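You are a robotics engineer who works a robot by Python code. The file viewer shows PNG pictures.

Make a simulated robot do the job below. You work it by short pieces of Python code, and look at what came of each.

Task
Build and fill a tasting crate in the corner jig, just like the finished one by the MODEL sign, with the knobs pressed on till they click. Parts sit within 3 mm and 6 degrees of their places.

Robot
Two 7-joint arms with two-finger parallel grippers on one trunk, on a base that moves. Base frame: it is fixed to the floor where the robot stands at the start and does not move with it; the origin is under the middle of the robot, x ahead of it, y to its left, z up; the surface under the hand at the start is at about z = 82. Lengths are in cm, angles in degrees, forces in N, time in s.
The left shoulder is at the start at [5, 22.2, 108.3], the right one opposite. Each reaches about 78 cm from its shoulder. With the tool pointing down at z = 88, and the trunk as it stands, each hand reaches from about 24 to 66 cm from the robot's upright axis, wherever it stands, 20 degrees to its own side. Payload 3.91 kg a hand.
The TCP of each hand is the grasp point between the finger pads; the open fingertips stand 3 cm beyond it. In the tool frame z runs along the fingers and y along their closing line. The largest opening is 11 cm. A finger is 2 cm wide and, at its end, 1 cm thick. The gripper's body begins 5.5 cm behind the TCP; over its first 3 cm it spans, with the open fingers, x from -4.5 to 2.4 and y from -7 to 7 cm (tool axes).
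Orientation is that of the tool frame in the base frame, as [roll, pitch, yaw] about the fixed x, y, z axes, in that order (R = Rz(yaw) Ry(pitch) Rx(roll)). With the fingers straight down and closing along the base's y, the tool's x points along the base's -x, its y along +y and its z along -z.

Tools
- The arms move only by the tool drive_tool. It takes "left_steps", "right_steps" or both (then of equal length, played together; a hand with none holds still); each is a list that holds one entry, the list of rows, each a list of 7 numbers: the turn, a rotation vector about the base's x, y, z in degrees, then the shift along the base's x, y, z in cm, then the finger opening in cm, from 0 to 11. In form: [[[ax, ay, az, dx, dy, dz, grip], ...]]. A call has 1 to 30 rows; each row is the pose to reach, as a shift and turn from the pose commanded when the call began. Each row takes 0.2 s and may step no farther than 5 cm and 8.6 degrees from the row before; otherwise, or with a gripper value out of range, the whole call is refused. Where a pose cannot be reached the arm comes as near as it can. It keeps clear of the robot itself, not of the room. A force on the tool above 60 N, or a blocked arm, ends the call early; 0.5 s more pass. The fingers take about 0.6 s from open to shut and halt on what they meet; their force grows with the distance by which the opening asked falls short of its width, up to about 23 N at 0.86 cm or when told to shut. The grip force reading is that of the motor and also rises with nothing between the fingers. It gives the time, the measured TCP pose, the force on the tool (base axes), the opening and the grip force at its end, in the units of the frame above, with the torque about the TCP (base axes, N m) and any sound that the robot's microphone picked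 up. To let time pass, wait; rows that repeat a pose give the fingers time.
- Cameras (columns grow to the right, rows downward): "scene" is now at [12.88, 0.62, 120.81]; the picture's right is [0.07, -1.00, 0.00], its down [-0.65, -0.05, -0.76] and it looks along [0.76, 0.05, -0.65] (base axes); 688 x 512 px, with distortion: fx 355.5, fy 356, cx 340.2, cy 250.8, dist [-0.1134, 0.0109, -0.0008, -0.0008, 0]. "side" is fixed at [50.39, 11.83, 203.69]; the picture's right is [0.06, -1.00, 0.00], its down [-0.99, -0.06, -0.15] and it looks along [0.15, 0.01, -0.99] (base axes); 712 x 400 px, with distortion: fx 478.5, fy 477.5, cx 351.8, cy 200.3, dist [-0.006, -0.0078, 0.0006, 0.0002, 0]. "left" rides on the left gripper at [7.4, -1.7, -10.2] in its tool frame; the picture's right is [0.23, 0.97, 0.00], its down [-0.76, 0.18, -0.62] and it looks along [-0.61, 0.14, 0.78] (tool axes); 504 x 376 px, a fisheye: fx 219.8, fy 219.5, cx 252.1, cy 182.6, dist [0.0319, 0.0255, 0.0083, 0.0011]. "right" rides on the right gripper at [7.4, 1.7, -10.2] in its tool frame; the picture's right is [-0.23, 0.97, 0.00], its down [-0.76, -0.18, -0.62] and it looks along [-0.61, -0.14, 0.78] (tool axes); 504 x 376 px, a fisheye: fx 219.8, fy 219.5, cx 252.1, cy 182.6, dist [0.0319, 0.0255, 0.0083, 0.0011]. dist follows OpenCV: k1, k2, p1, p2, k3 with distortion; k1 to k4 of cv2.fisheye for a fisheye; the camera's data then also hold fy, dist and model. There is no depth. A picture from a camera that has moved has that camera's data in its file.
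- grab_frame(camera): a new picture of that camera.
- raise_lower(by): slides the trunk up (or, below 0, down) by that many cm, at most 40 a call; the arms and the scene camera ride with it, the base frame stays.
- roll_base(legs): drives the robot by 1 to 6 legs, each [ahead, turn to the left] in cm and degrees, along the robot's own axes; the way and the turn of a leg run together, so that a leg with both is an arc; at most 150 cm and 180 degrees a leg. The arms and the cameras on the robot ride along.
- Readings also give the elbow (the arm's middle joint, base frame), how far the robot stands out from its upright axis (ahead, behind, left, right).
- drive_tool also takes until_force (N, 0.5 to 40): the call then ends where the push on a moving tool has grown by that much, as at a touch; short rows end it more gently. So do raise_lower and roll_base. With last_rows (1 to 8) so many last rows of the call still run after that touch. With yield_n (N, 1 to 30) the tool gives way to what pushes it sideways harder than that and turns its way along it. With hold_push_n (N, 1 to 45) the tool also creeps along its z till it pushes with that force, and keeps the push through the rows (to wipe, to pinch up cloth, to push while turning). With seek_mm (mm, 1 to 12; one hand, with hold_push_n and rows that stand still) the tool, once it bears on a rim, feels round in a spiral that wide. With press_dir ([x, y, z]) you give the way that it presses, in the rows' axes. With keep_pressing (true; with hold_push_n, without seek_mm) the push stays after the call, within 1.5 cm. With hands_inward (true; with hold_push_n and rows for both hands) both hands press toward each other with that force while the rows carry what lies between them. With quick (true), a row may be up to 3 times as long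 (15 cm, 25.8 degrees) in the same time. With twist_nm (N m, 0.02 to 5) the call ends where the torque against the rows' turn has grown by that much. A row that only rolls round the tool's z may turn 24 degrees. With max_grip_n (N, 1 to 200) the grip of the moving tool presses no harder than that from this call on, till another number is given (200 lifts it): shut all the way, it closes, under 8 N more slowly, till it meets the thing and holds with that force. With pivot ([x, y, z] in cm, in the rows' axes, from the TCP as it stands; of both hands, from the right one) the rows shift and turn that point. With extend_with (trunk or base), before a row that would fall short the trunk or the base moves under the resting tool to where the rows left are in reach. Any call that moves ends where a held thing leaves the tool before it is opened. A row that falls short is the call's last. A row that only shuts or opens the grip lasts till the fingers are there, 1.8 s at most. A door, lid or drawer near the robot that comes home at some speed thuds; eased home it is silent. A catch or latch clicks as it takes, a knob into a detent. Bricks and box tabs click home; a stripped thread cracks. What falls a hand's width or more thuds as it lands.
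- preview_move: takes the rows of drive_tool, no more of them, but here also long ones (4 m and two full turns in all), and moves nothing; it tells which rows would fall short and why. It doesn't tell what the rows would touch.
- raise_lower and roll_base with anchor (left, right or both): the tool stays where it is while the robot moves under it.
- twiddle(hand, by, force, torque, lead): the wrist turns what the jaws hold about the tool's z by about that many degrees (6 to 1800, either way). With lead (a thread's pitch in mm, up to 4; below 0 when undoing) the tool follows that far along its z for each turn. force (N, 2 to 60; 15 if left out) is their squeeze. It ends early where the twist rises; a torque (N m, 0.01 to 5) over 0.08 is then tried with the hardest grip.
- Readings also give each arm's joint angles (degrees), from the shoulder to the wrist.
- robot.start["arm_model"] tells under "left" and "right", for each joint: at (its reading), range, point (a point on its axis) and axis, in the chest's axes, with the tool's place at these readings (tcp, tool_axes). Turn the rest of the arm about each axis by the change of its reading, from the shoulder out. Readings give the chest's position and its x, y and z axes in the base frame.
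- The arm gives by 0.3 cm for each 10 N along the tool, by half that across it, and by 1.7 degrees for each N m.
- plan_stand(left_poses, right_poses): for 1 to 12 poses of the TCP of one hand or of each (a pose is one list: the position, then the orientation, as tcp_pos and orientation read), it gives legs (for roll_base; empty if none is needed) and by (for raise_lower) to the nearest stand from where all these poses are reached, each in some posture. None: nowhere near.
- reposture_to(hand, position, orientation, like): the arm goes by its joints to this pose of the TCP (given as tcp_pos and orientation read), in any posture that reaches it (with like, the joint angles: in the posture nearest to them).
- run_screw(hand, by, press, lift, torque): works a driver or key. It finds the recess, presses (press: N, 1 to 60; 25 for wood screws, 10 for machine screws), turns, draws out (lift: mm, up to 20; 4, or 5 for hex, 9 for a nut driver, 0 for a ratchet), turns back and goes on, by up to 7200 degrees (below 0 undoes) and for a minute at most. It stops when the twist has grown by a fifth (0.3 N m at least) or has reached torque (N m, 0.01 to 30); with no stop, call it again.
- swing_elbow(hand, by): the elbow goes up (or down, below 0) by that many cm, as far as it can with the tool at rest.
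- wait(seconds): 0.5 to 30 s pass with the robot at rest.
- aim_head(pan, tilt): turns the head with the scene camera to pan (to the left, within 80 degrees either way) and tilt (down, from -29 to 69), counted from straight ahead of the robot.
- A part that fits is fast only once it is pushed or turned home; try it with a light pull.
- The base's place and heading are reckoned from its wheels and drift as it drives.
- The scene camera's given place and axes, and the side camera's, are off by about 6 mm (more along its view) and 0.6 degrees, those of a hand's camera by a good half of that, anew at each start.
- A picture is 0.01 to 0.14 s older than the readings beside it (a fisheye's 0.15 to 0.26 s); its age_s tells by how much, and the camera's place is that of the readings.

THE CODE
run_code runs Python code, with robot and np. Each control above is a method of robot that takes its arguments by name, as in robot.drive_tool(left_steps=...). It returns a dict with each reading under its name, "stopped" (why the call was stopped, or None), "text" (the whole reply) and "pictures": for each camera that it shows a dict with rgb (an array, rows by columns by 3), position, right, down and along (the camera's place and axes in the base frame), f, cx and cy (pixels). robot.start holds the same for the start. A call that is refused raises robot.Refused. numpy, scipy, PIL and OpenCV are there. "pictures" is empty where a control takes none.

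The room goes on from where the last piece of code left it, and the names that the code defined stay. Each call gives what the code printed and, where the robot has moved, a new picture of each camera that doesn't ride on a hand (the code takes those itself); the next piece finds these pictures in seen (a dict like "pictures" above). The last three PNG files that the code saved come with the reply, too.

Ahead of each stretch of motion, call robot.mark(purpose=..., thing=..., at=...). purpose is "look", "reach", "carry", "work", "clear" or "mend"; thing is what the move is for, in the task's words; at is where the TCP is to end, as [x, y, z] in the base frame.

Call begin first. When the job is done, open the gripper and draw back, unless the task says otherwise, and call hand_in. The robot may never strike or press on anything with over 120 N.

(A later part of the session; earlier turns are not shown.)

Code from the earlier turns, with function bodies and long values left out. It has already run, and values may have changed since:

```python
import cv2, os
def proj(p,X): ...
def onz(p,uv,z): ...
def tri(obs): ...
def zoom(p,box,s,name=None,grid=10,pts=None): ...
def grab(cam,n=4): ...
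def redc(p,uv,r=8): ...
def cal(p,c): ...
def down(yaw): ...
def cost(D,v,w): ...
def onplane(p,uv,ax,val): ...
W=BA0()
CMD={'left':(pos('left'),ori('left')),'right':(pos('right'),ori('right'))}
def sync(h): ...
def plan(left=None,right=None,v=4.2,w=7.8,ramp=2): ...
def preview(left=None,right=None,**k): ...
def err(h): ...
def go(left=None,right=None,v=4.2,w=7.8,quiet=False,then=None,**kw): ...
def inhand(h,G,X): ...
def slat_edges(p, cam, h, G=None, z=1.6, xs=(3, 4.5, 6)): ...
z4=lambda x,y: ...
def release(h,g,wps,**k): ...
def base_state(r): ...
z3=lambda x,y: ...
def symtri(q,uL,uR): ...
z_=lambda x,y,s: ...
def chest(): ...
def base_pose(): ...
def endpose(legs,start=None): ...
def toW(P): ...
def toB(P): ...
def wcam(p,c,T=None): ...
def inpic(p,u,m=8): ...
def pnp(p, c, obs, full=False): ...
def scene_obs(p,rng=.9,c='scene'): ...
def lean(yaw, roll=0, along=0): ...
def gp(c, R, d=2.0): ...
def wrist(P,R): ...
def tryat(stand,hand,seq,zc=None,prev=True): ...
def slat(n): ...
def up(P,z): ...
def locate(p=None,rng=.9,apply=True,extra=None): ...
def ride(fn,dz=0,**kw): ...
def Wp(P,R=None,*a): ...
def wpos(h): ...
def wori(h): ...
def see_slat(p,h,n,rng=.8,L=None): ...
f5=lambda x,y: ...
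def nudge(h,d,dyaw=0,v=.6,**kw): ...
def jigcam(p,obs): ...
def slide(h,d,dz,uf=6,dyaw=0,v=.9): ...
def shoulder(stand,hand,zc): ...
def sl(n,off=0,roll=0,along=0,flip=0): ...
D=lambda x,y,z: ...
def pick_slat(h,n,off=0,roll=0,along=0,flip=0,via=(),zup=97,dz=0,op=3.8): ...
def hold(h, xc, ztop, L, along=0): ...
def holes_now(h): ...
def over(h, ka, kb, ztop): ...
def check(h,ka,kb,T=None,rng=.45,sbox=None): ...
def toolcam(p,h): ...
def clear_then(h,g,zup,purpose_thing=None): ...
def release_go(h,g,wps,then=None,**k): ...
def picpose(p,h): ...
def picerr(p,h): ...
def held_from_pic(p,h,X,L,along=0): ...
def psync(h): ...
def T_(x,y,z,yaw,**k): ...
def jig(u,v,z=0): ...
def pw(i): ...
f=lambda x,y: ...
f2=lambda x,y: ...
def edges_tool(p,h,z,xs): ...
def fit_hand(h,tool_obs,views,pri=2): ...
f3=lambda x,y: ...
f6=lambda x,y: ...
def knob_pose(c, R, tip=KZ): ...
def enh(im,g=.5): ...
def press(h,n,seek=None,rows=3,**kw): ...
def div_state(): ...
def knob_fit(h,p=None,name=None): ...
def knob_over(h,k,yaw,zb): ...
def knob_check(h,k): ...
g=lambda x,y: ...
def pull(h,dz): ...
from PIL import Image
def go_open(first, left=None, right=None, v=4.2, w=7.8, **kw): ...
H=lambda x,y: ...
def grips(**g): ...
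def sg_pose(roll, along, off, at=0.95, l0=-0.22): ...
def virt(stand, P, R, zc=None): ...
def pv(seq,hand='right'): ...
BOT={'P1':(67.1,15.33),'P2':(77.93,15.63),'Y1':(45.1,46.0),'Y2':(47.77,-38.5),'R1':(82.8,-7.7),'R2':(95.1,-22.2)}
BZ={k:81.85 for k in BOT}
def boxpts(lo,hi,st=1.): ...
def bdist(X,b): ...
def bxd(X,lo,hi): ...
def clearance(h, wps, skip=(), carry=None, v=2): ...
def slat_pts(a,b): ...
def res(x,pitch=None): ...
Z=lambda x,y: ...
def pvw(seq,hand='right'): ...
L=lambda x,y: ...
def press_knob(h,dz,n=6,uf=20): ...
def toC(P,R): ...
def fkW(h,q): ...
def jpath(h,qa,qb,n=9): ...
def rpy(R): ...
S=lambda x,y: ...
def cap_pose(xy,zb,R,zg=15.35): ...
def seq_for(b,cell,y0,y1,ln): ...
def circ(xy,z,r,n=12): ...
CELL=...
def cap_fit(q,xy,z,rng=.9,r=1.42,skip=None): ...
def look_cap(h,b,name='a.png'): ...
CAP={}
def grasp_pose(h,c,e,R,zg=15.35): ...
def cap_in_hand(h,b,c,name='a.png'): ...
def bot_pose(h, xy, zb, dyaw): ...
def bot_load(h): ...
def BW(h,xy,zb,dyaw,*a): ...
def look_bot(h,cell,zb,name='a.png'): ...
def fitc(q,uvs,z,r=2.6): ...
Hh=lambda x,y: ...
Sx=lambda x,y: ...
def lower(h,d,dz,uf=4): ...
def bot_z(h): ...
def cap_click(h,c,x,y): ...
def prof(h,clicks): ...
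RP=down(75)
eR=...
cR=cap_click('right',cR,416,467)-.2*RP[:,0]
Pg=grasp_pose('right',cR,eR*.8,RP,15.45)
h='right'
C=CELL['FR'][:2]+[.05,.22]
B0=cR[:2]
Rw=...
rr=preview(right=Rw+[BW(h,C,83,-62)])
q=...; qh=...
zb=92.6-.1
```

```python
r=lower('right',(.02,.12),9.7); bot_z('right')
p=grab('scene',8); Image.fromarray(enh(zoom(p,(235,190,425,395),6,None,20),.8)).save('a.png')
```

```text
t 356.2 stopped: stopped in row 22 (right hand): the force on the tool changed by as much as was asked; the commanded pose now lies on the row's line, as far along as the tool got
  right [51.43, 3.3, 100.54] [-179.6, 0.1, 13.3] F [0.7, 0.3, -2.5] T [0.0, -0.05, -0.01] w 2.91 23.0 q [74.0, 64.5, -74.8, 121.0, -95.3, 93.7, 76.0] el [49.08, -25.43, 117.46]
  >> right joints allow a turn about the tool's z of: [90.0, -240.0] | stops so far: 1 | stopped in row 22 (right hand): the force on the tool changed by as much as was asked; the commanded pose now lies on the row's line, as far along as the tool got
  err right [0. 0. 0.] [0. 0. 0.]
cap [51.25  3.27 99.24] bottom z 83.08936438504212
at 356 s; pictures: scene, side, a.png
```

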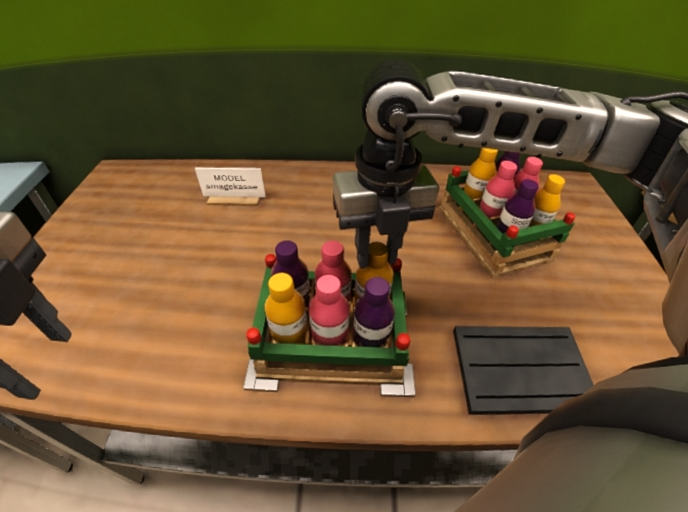

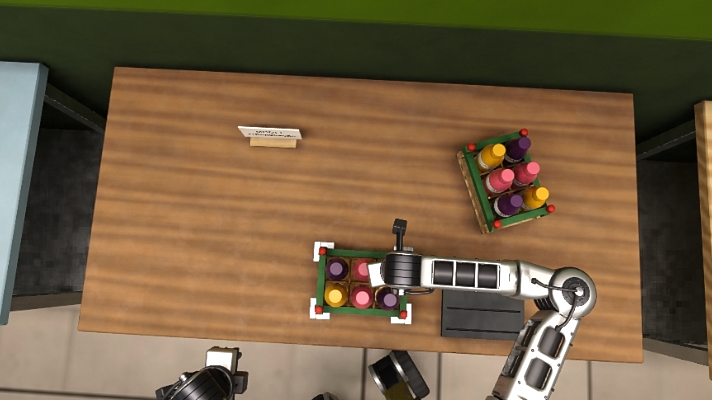

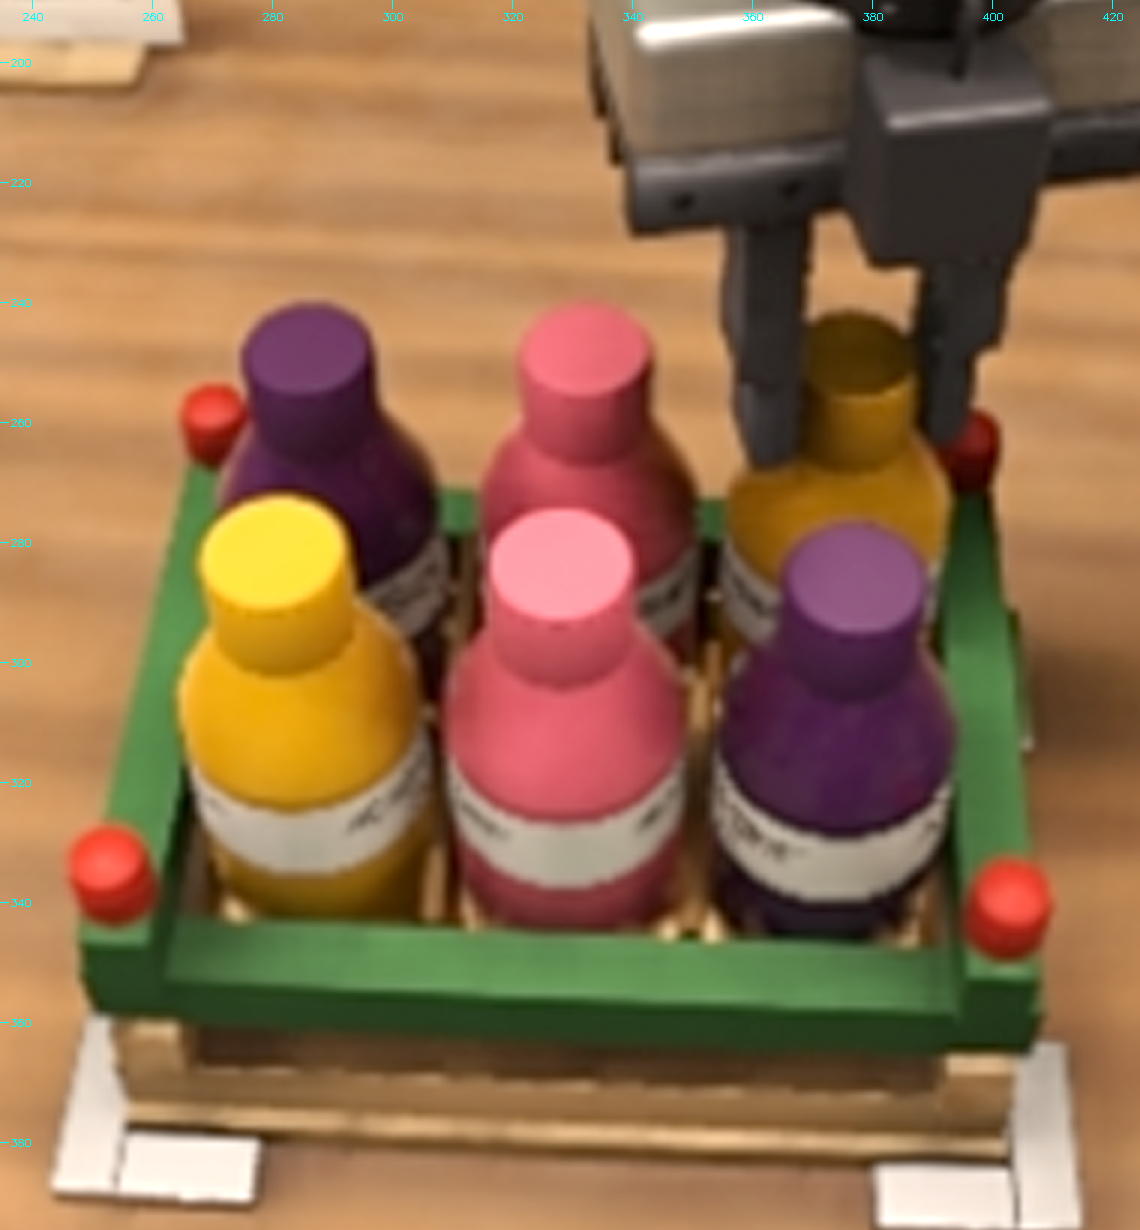

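```python
BOT['Y2']=tuple(CELL['FR'][:2]); BZ['Y2']=83.04
psync('right'); PR=toW(CMD['right'][0])
Rw=[Wp(PR+[0,0,6],None,4.6,2.5,.6),Wp([47,-26,107],down(13),6)]
robot.mark(purpose='clear',thing='yellow bottle',at=list(toB([47,-26,107])))
r=go_open({'right':4.4},right=Rw)
p=grab('scene',12); q=wcam(p,'scene'); ps_=grab('side',12); qs=cal(ps_,'side')
Image.fromarray(enh(zoom(p,(235,220,425,400),6.5,None,20),.8)).save('a.png')
a_=zoom(ps_,(305,235,425,330),7,None,0)
# the model, turned to the jig's heading
M_=cv2.getRotationMatrix2D((506,180),72,1); im=cv2.warpAffine(ps_['rgb'],M_,(712,400),flags=cv2.INTER_CUBIC); b_=zoom(dict(rgb=im),(446,133,566,228),7,None,0)
Image.fromarray(np.hstack([a_,b_])).save('b.png')
for b in('Y1','R1','P1','P2','R2','Y2'):
    cs,_=cap_fit(qs,BOT[b],99.4,.5,1.4); cq,_=cap_fit(q,BOT[b],99.4,.6,1.45); X,e=tri([(qs,proj(qs,cs)[0]),(q,proj(q,cq)[0])]); print(b,'side-cell',cs[:2]-BOT[b],'tri z %.2f'%X[2])
for k in('K1','K2','K3','K4'):
    us=redc(ps_,redc(ps_,proj(qs,W[k])[0],6),5); print(k,onz(qs,us,92.6)[0])
```

```text
t 359.5 stopped: None
  right [47.32, -26.05, 107.02] [180.0, -0.2, 12.8] F [0.4, -1.0, 0.3] T [-0.03, 0.0, -0.03] w 5.93 0.1 q [81.4, 128.1, -75.6, 129.6, -81.2, 92.3, 23.5] el [22.78, -41.39, 124.48]
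  >> right joints allow a turn about the tool's z of: [150.0, -190.0] | stops so far: 1
  err right [ 0.26 -0.12  0.02] [ 0.04 -0.19 -0.17]
Y1 side-cell [-0.16 -0.27] tri z 99.39
R1 side-cell [-0.25 -0.08] tri z 99.48
P1 side-cell [-0.27  0.08] tri z 99.75
P2 side-cell [-0.36 -0.11] tri z 99.57
R2 side-cell [-0.19 -0.19] tri z 99.48
Y2 side-cell [-0.14 -0.08] tri z 99.43
K1 [41.78 -0.44 92.6 ]
K2 [54.92 -0.44 92.6 ]
K3 [41.81 18.76 92.6 ]
K4 [55.   18.69 92.6 ]
at 359 s; pictures: scene, side, a.png, b.png
```

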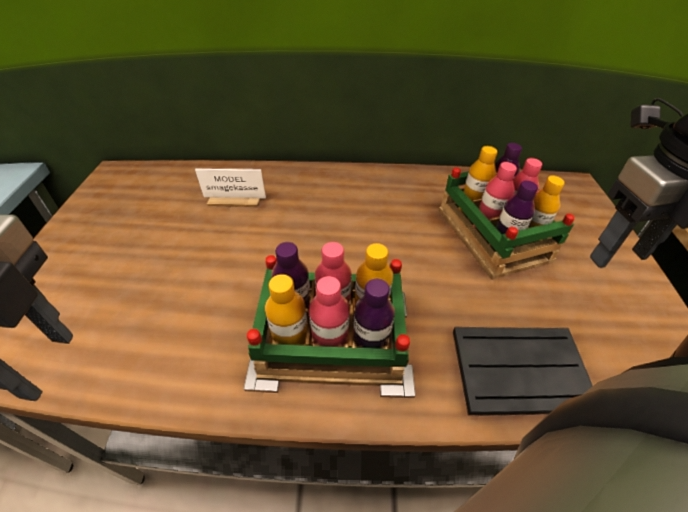

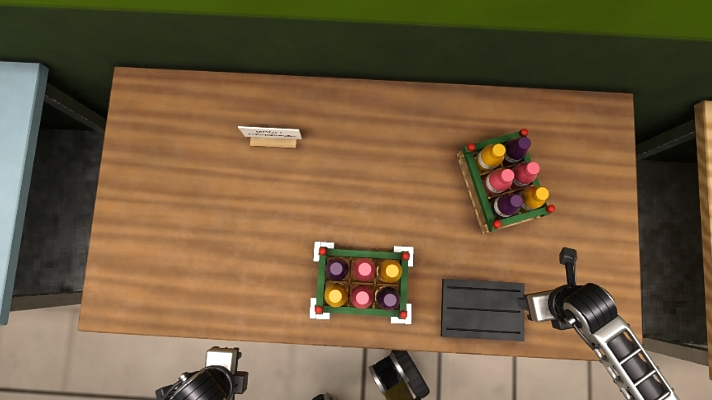

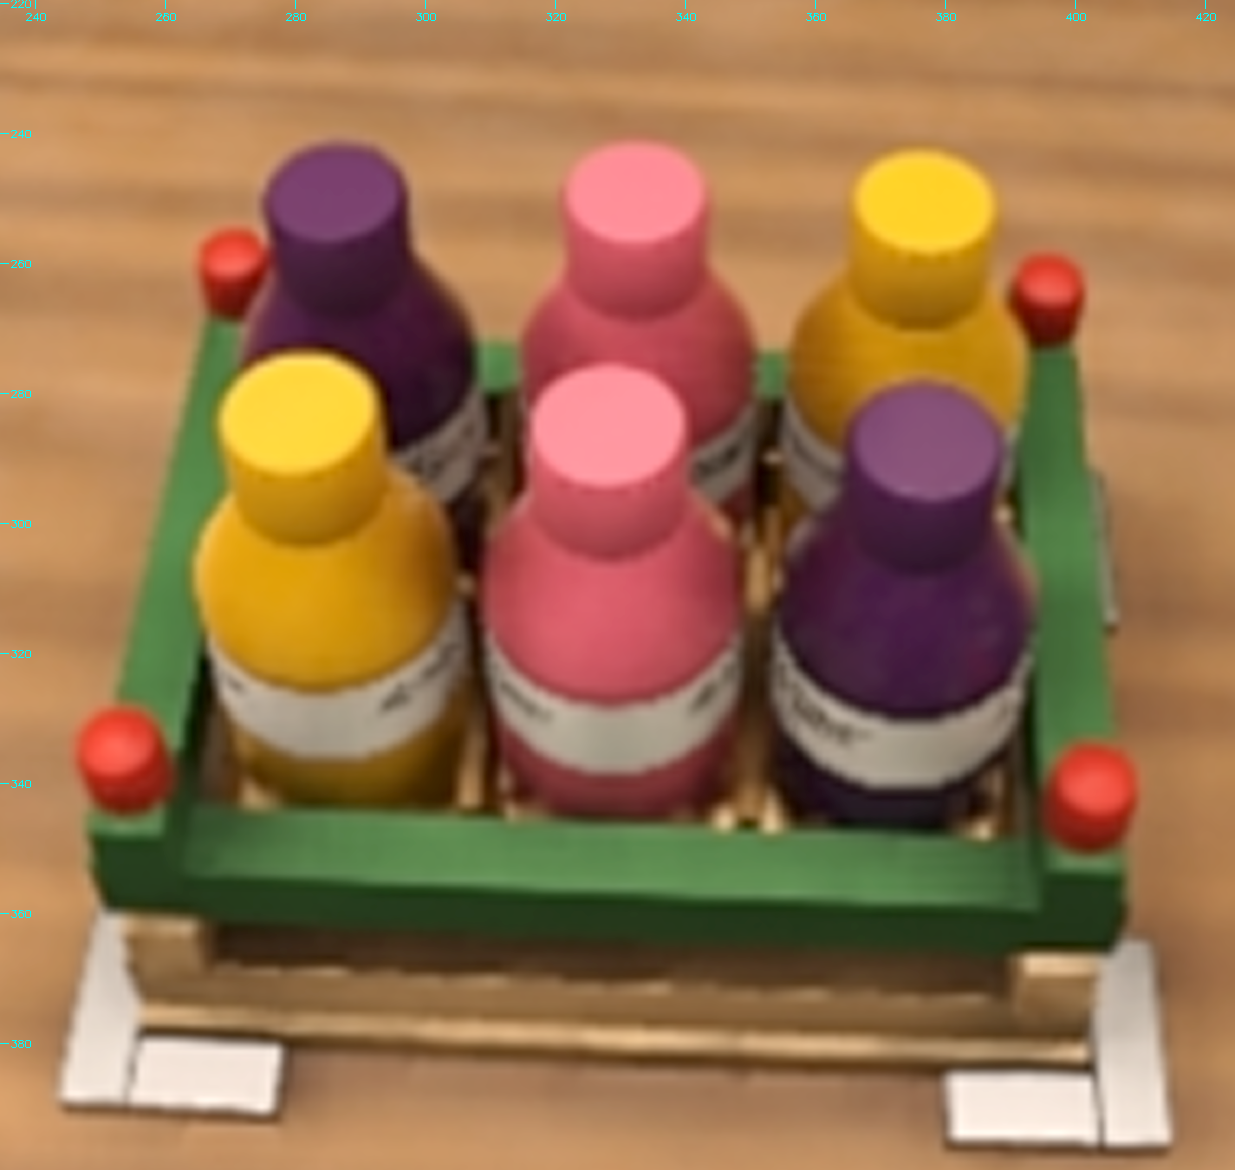

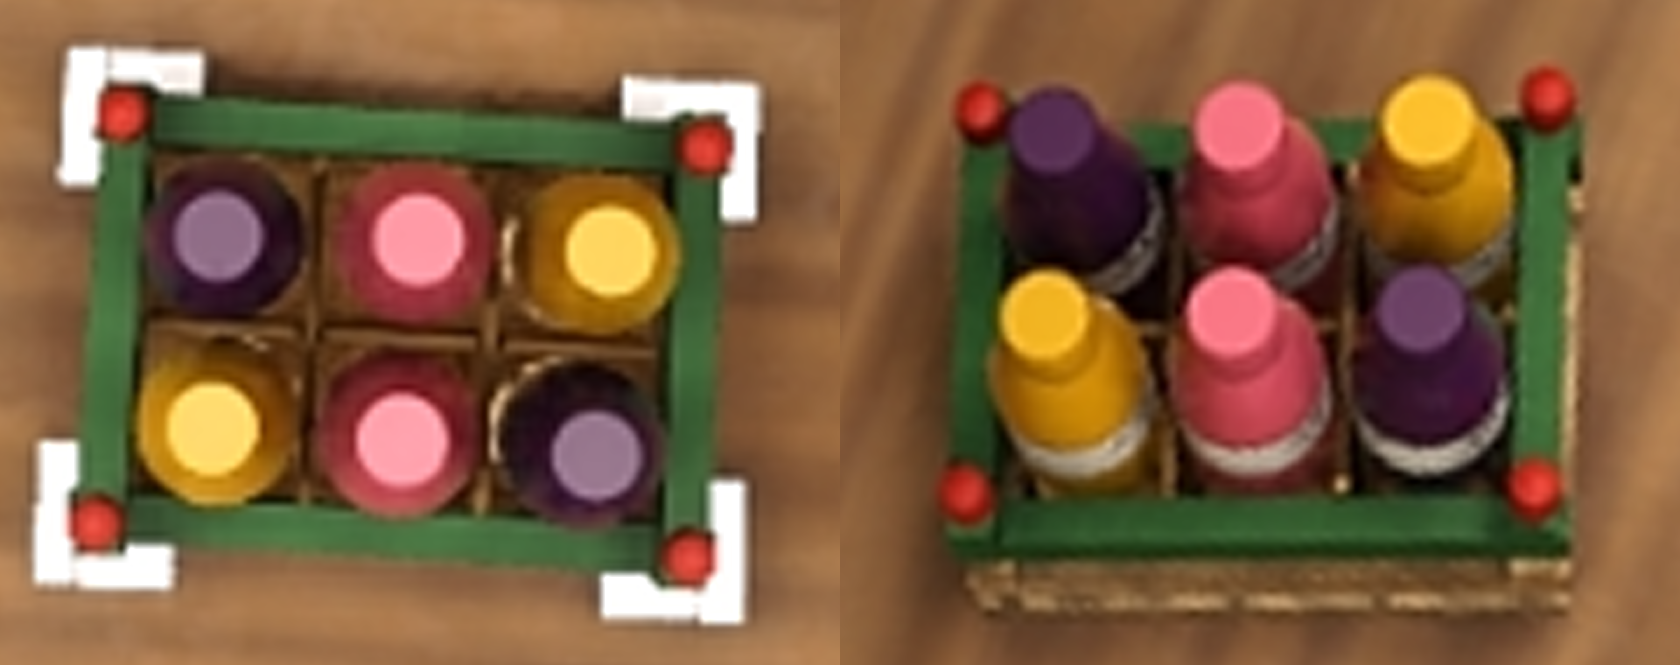

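```python
from PIL import Image
qs = robot.grab_frame(camera="side")
qc = robot.grab_frame(camera="scene")
ps = qs["pictures"]["side"]; pc = qc["pictures"]["scene"]
im = Image.fromarray(np.asarray(ps["rgb"]).astype(np.uint8))
im.resize((im.width*2, im.height*2), Image.LANCZOS).save("final_side.png")
im2 = Image.fromarray(np.asarray(pc["rgb"]).astype(np.uint8))
im2.resize((im2.width*2, im2.height*2), Image.LANCZOS).save("final_scene.png")
print(qs["text"][:1500])
try:
    print(CELL)
except Exception as e:
    print(e)
```

```text
taken
{'NL': array([45.34, 15.17,  0.  ]), 'NM': array([45.33,  9.15,  0.  ]), 'NR': array([45.32,  3.13,  0.  ]), 'FL': array([51.34, 15.15,  0.  ]), 'FM': array([51.33,  9.13,  0.  ]), 'FR': array([51.32,  3.11,  0.  ])}
at 359 s; pictures: final_side.png, final_scene.png
```

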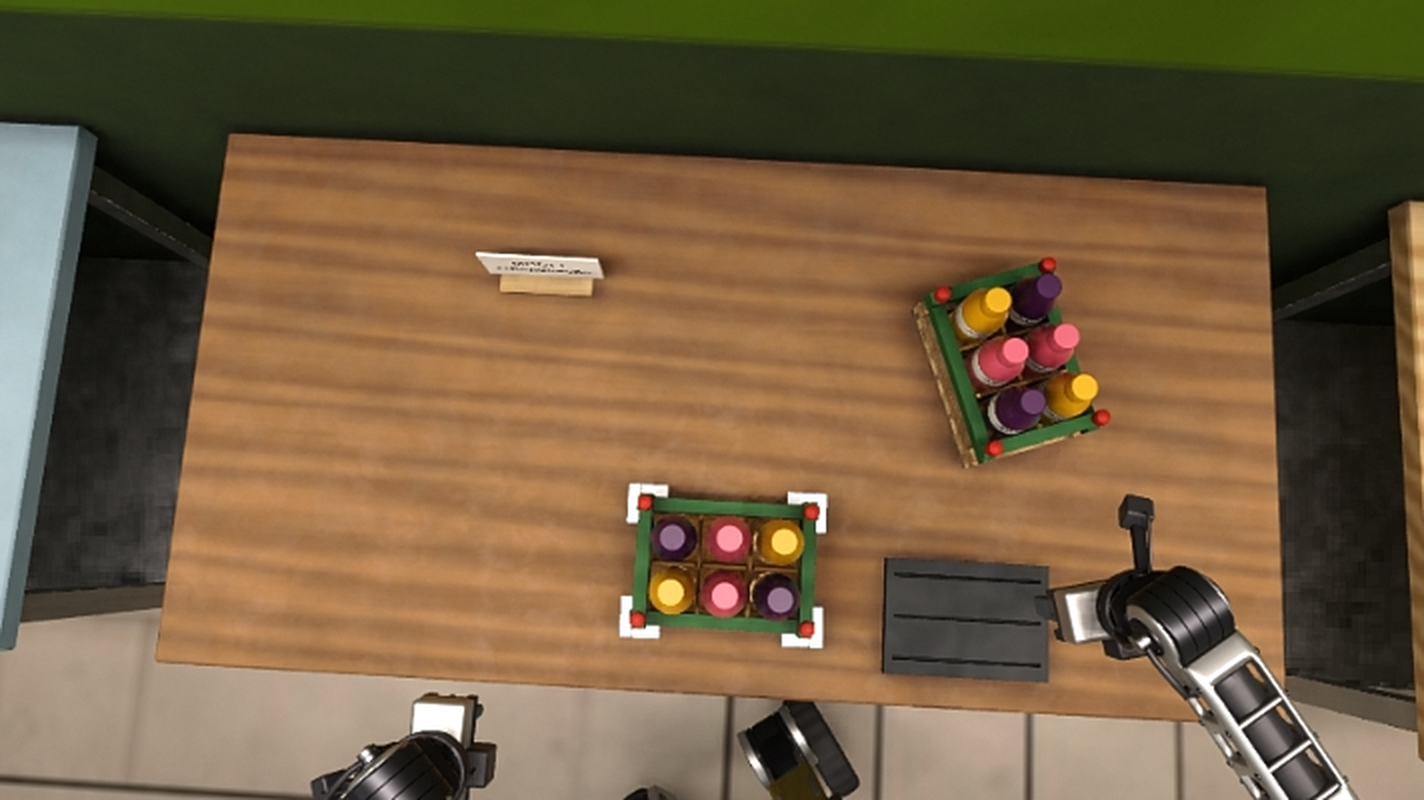

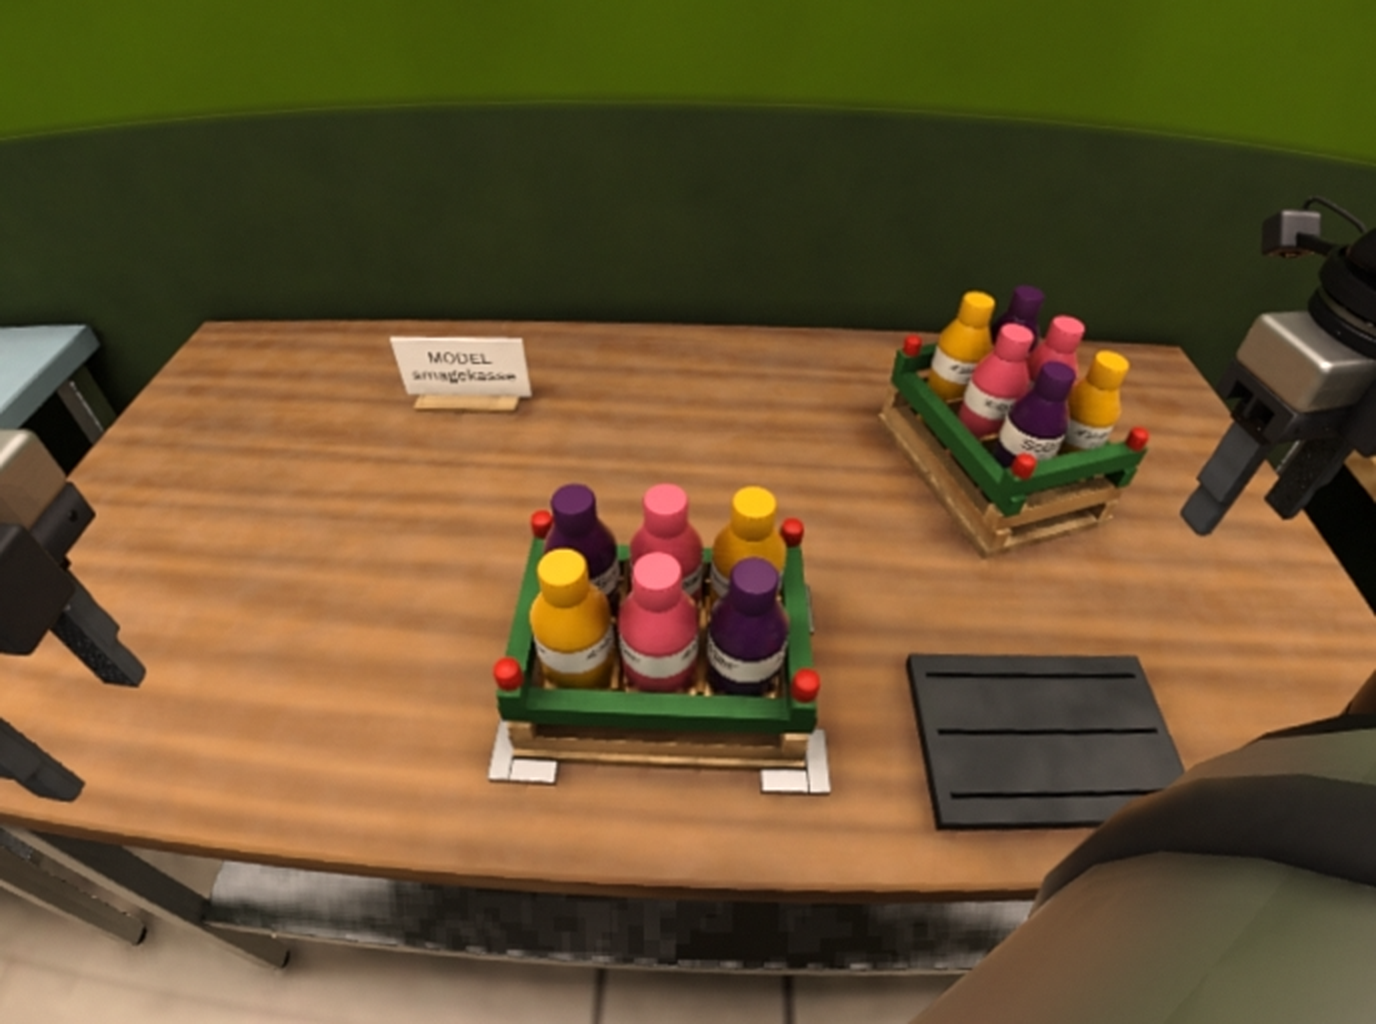

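```python
import cv2, inspect
rgb = np.asarray(ps["rgb"]).astype(np.uint8)
s=12; ox,oy=305,235
crop = rgb[oy:oy+95, ox:ox+115]
big = cv2.resize(crop, None, fx=s, fy=s, interpolation=cv2.INTER_CUBIC)
def proj(P):
    d = np.asarray(P,float)-np.asarray(ps["position"])
    x = d@np.asarray(ps["right"]); y = d@np.asarray(ps["down"]); z = d@np.asarray(ps["along"])
    pts,_ = cv2.projectPoints(np.array([[x,y,z]]), np.zeros(3), np.zeros(3), np.array([[478.5,0,351.8],[0,477.5,200.3],[0,0,1]]), np.array([-0.006,-0.0078,0.0006,0.0002,0]))
    return pts[0,0]
for nm in ("onz","sp"):
    print(nm, globals().get(nm))
print({k:(v if k!='rgb' else None) for k,v in ps.items()})
Image.fromarray(big).save("b.png")
```

```text
onz <function onz at 0x7f31b4d8df80>
sp <function sp at 0x7f31b4d8e660>
{'position': array([ 50.39,  11.83, 203.69]), 'right': array([ 0.06, -1.  ,  0.  ]), 'down': array([-0.99, -0.06, -0.15]), 'along': array([ 0.15,  0.01, -0.99]), 'f': 478.5, 'cx': 351.8, 'cy': 200.3, 'fy': 477.5, 'dist': array([-0.01, -0.01,  0.  ,  0.  ,  0.  ]), 'model': 'radial', 'age_s': 0.041, 'rgb': None}
at 359 s; pictures: b.png
```

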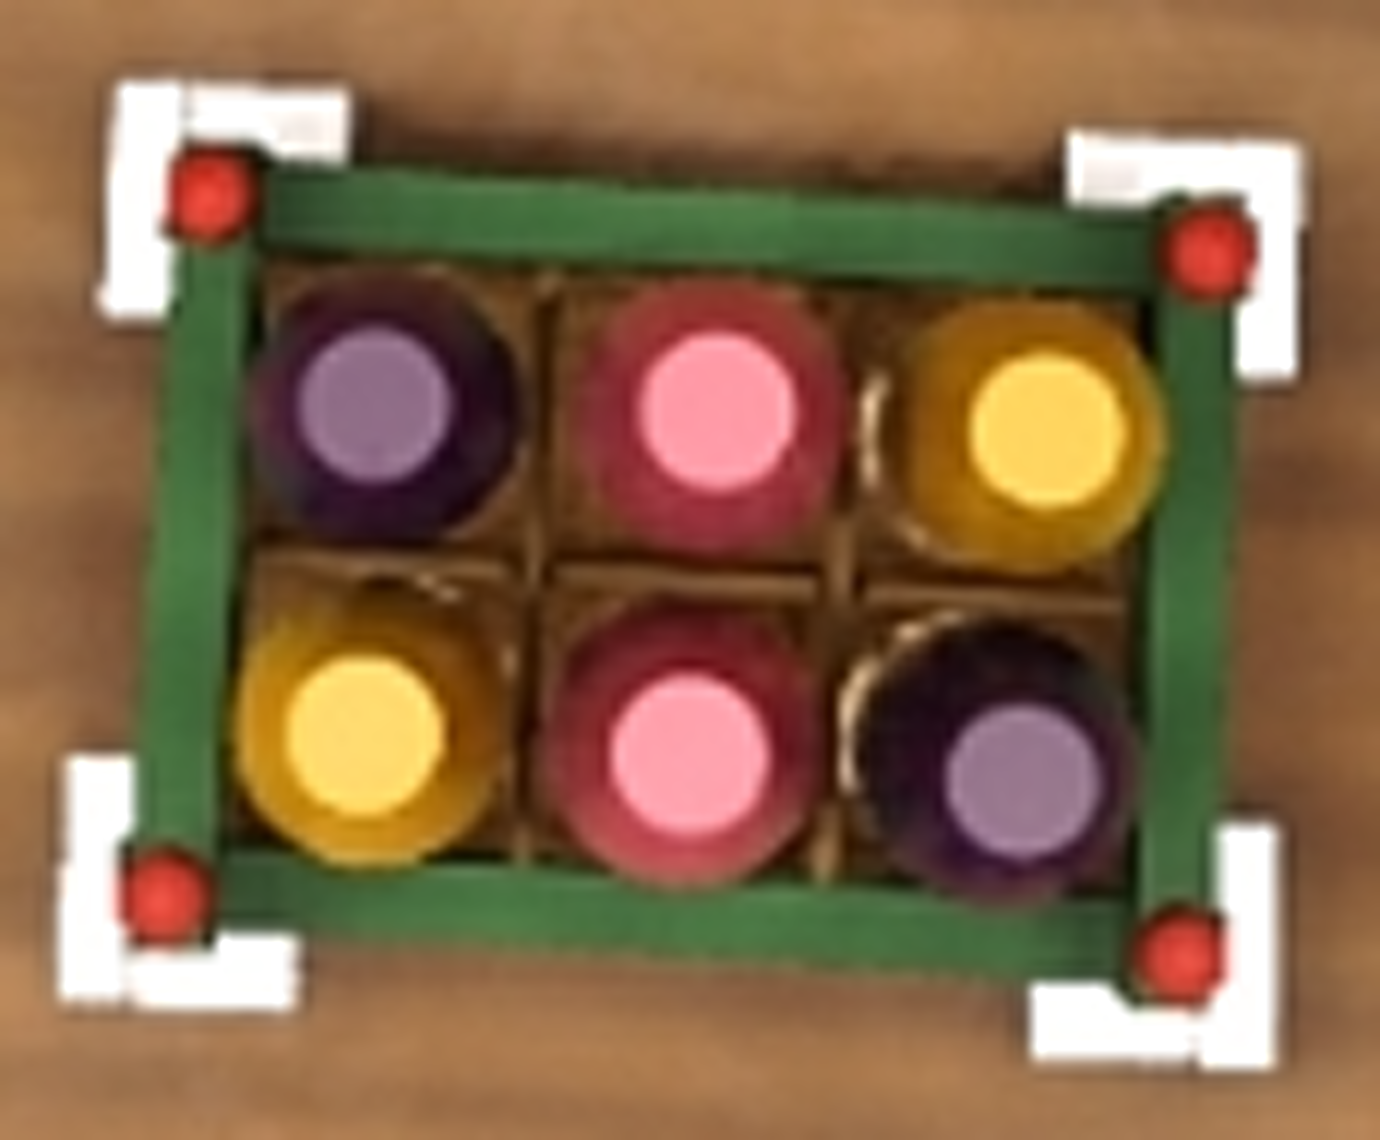

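```python
caps = {'FL':(375,403),'FM':(717,410),'FR':(1047,430),'NL':(366,735),'NM':(689,753),'NR':(1022,779)}
def refine(x,y,R=95):
    lab = cv2.cvtColor(big, cv2.COLOR_RGB2LAB).astype(float)[...,0]
    yy,xx = np.mgrid[0:big.shape[0],0:big.shape[1]]
    for _ in range(3):
        r = np.hypot(xx-x,yy-y)
        hi = np.median(lab[r<45]); lo = np.median(lab[(r>88)&(r<100)])
        m = (r<R)&(lab>(lo+0.6*(hi-lo)))
        x,y = xx[m].mean(), yy[m].mean()
    return x,y,np.sqrt(m.sum()/np.pi)
def topix(x,y): return (ox+(x+0.5)/s-0.5, oy+(y+0.5)/s-0.5)
def tryonz(px,z):
    for q in (qs, ps):
        try:
            return np.asarray(onz(q,px,z))
        except Exception as e:
            err=e
    raise err
kn = {'FL':(210,194),'FR':(1209,251),'NL':(164,897),'NR':(1181,956)}
for zk in (91.,92.,93.,94.):
    K = {k:tryonz(topix(*v),zk) for k,v in kn.items()}
    print('zk',zk,{k:np.round(v[:2],2).tolist() for k,v in K.items()}, 'centre',np.round(np.mean(list(K.values()),0)[:2],2))
out={}
for k,v in caps.items():
    x,y,r = refine(*v)
    P = tryonz(topix(x,y),99.4)
    out[k]=P
    print(k,round(x,1),round(y,1),round(r,1),np.round(P,2),'off',np.round(P[:2]-CELL[k][:2],2), round(float(np.linalg.norm(P[:2]-CELL[k][:2])),2))
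print('mean cap',np.mean(list(out.values()),0))
```

```text
zk 91.0 {'FL': [[55.35, 19.11, 91.0]], 'FR': [[55.37, -0.43, 91.0]], 'NL': [[41.87, 19.08, 91.0]], 'NR': [[41.89, -0.44, 91.0]]} centre [[48.62  9.33 91.  ]]
zk 92.0 {'FL': [[55.3, 19.04, 92.0]], 'FR': [[55.32, -0.32, 92.0]], 'NL': [[41.94, 19.02, 92.0]], 'NR': [[41.97, -0.33, 92.0]]} centre [[48.63  9.35 92.  ]]
zk 93.0 {'FL': [[55.26, 18.98, 93.0]], 'FR': [[55.28, -0.21, 93.0]], 'NL': [[42.02, 18.95, 93.0]], 'NR': [[42.04, -0.22, 93.0]]} centre [[48.65  9.38 93.  ]]
zk 94.0 {'FL': [[55.21, 18.91, 94.0]], 'FR': [[55.23, -0.1, 94.0]], 'NL': [[42.1, 18.89, 94.0]], 'NR': [[42.12, -0.11, 94.0]]} centre [[48.67  9.4  94.  ]]
Traceback (most recent call last):
  File "code165", line 29, in <module>
    print(k,round(x,1),round(y,1),round(r,1),np.round(P,2),'off',np.round(P[:2]-CELL[k][:2],2), round(float(np.linalg.norm(P[:2]-CELL[k][:2])),2))
                                                                          ~~~~~^~~~~~~~~~~~
ValueError: operands could not be broadcast together with shapes (1,3) (2,)
at 359 s; pictures: none, as the robot has not moved
```

```python
def oz(px,z): return tryonz(px,z).reshape(-1)[:3]
cc = np.mean([CELL[k][:2] for k in CELL],0)
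for zk in (93.,94.,95.):
    K = np.array([oz(topix(*v),zk) for v in kn.values()])
    kc = K.mean(0)[:2]
    print('zk',zk,'knob centre',kc,'span',K[[0,1],0].mean()-K[[2,3],0].mean(),K[[0,2],1].mean()-K[[1,3],1].mean())
    for k,v in caps.items():
        x,y,r = refine(*v)
        P = oz(topix(x,y),99.4)
        off = (P[:2]-kc)-(CELL[k][:2]-cc)
        print('  ',k,round(x,1),round(y,1),round(r,1),'off',np.round(off,2),round(float(np.linalg.norm(off)),2))
```

```text
zk 93.0 knob centre [48.65  9.38] span 13.23575743156779 19.18140451246918
   FL 373.7 404.7 74.3 off [-0.29 -0.02] 0.29
   FM 717.6 410.9 76.5 off [-0.03 -0.18] 0.18
   FR 1046.8 431.3 76.1 off [-0.04 -0.08] 0.09
   NL 361.9 736.2 77.2 off [-0.15 -0.19] 0.24
   NM 688.9 756.8 78.1 off [-0.16 -0.01] 0.16
   NR 1022.1 781.2 75.0 off [-0.23  0.07] 0.24
zk 94.0 knob centre [48.67  9.4 ] span 13.11618242541035 19.00811510500266
   FL 373.7 404.7 74.3 off [-0.3  -0.04] 0.3
   FM 717.6 410.9 76.5 off [-0.04 -0.2 ] 0.21
   FR 1046.8 431.3 76.1 off [-0.05 -0.11] 0.12
   NL 361.9 736.2 77.2 off [-0.16 -0.21] 0.27
   NM 688.9 756.8 78.1 off [-0.18 -0.03] 0.18
   NR 1022.1 781.2 75.0 off [-0.25  0.04] 0.25
zk 95.0 knob centre [48.68  9.42] span 12.996607419252896 18.83482569753614
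   FL 373.7 404.7 74.3 off [-0.32 -0.06] 0.32
   FM 717.6 410.9 76.5 off [-0.06 -0.22] 0.23
   FR 1046.8 431.3 76.1 off [-0.07 -0.13] 0.15
   NL 361.9 736.2 77.2 off [-0.18 -0.23] 0.29
   NM 688.9 756.8 78.1 off [-0.19 -0.05] 0.2
   NR 1022.1 781.2 75.0 off [-0.27  0.02] 0.27
at 359 s; pictures: none, as the robot has not moved
```

Request:
hand_in()

```text
Handed in.
```

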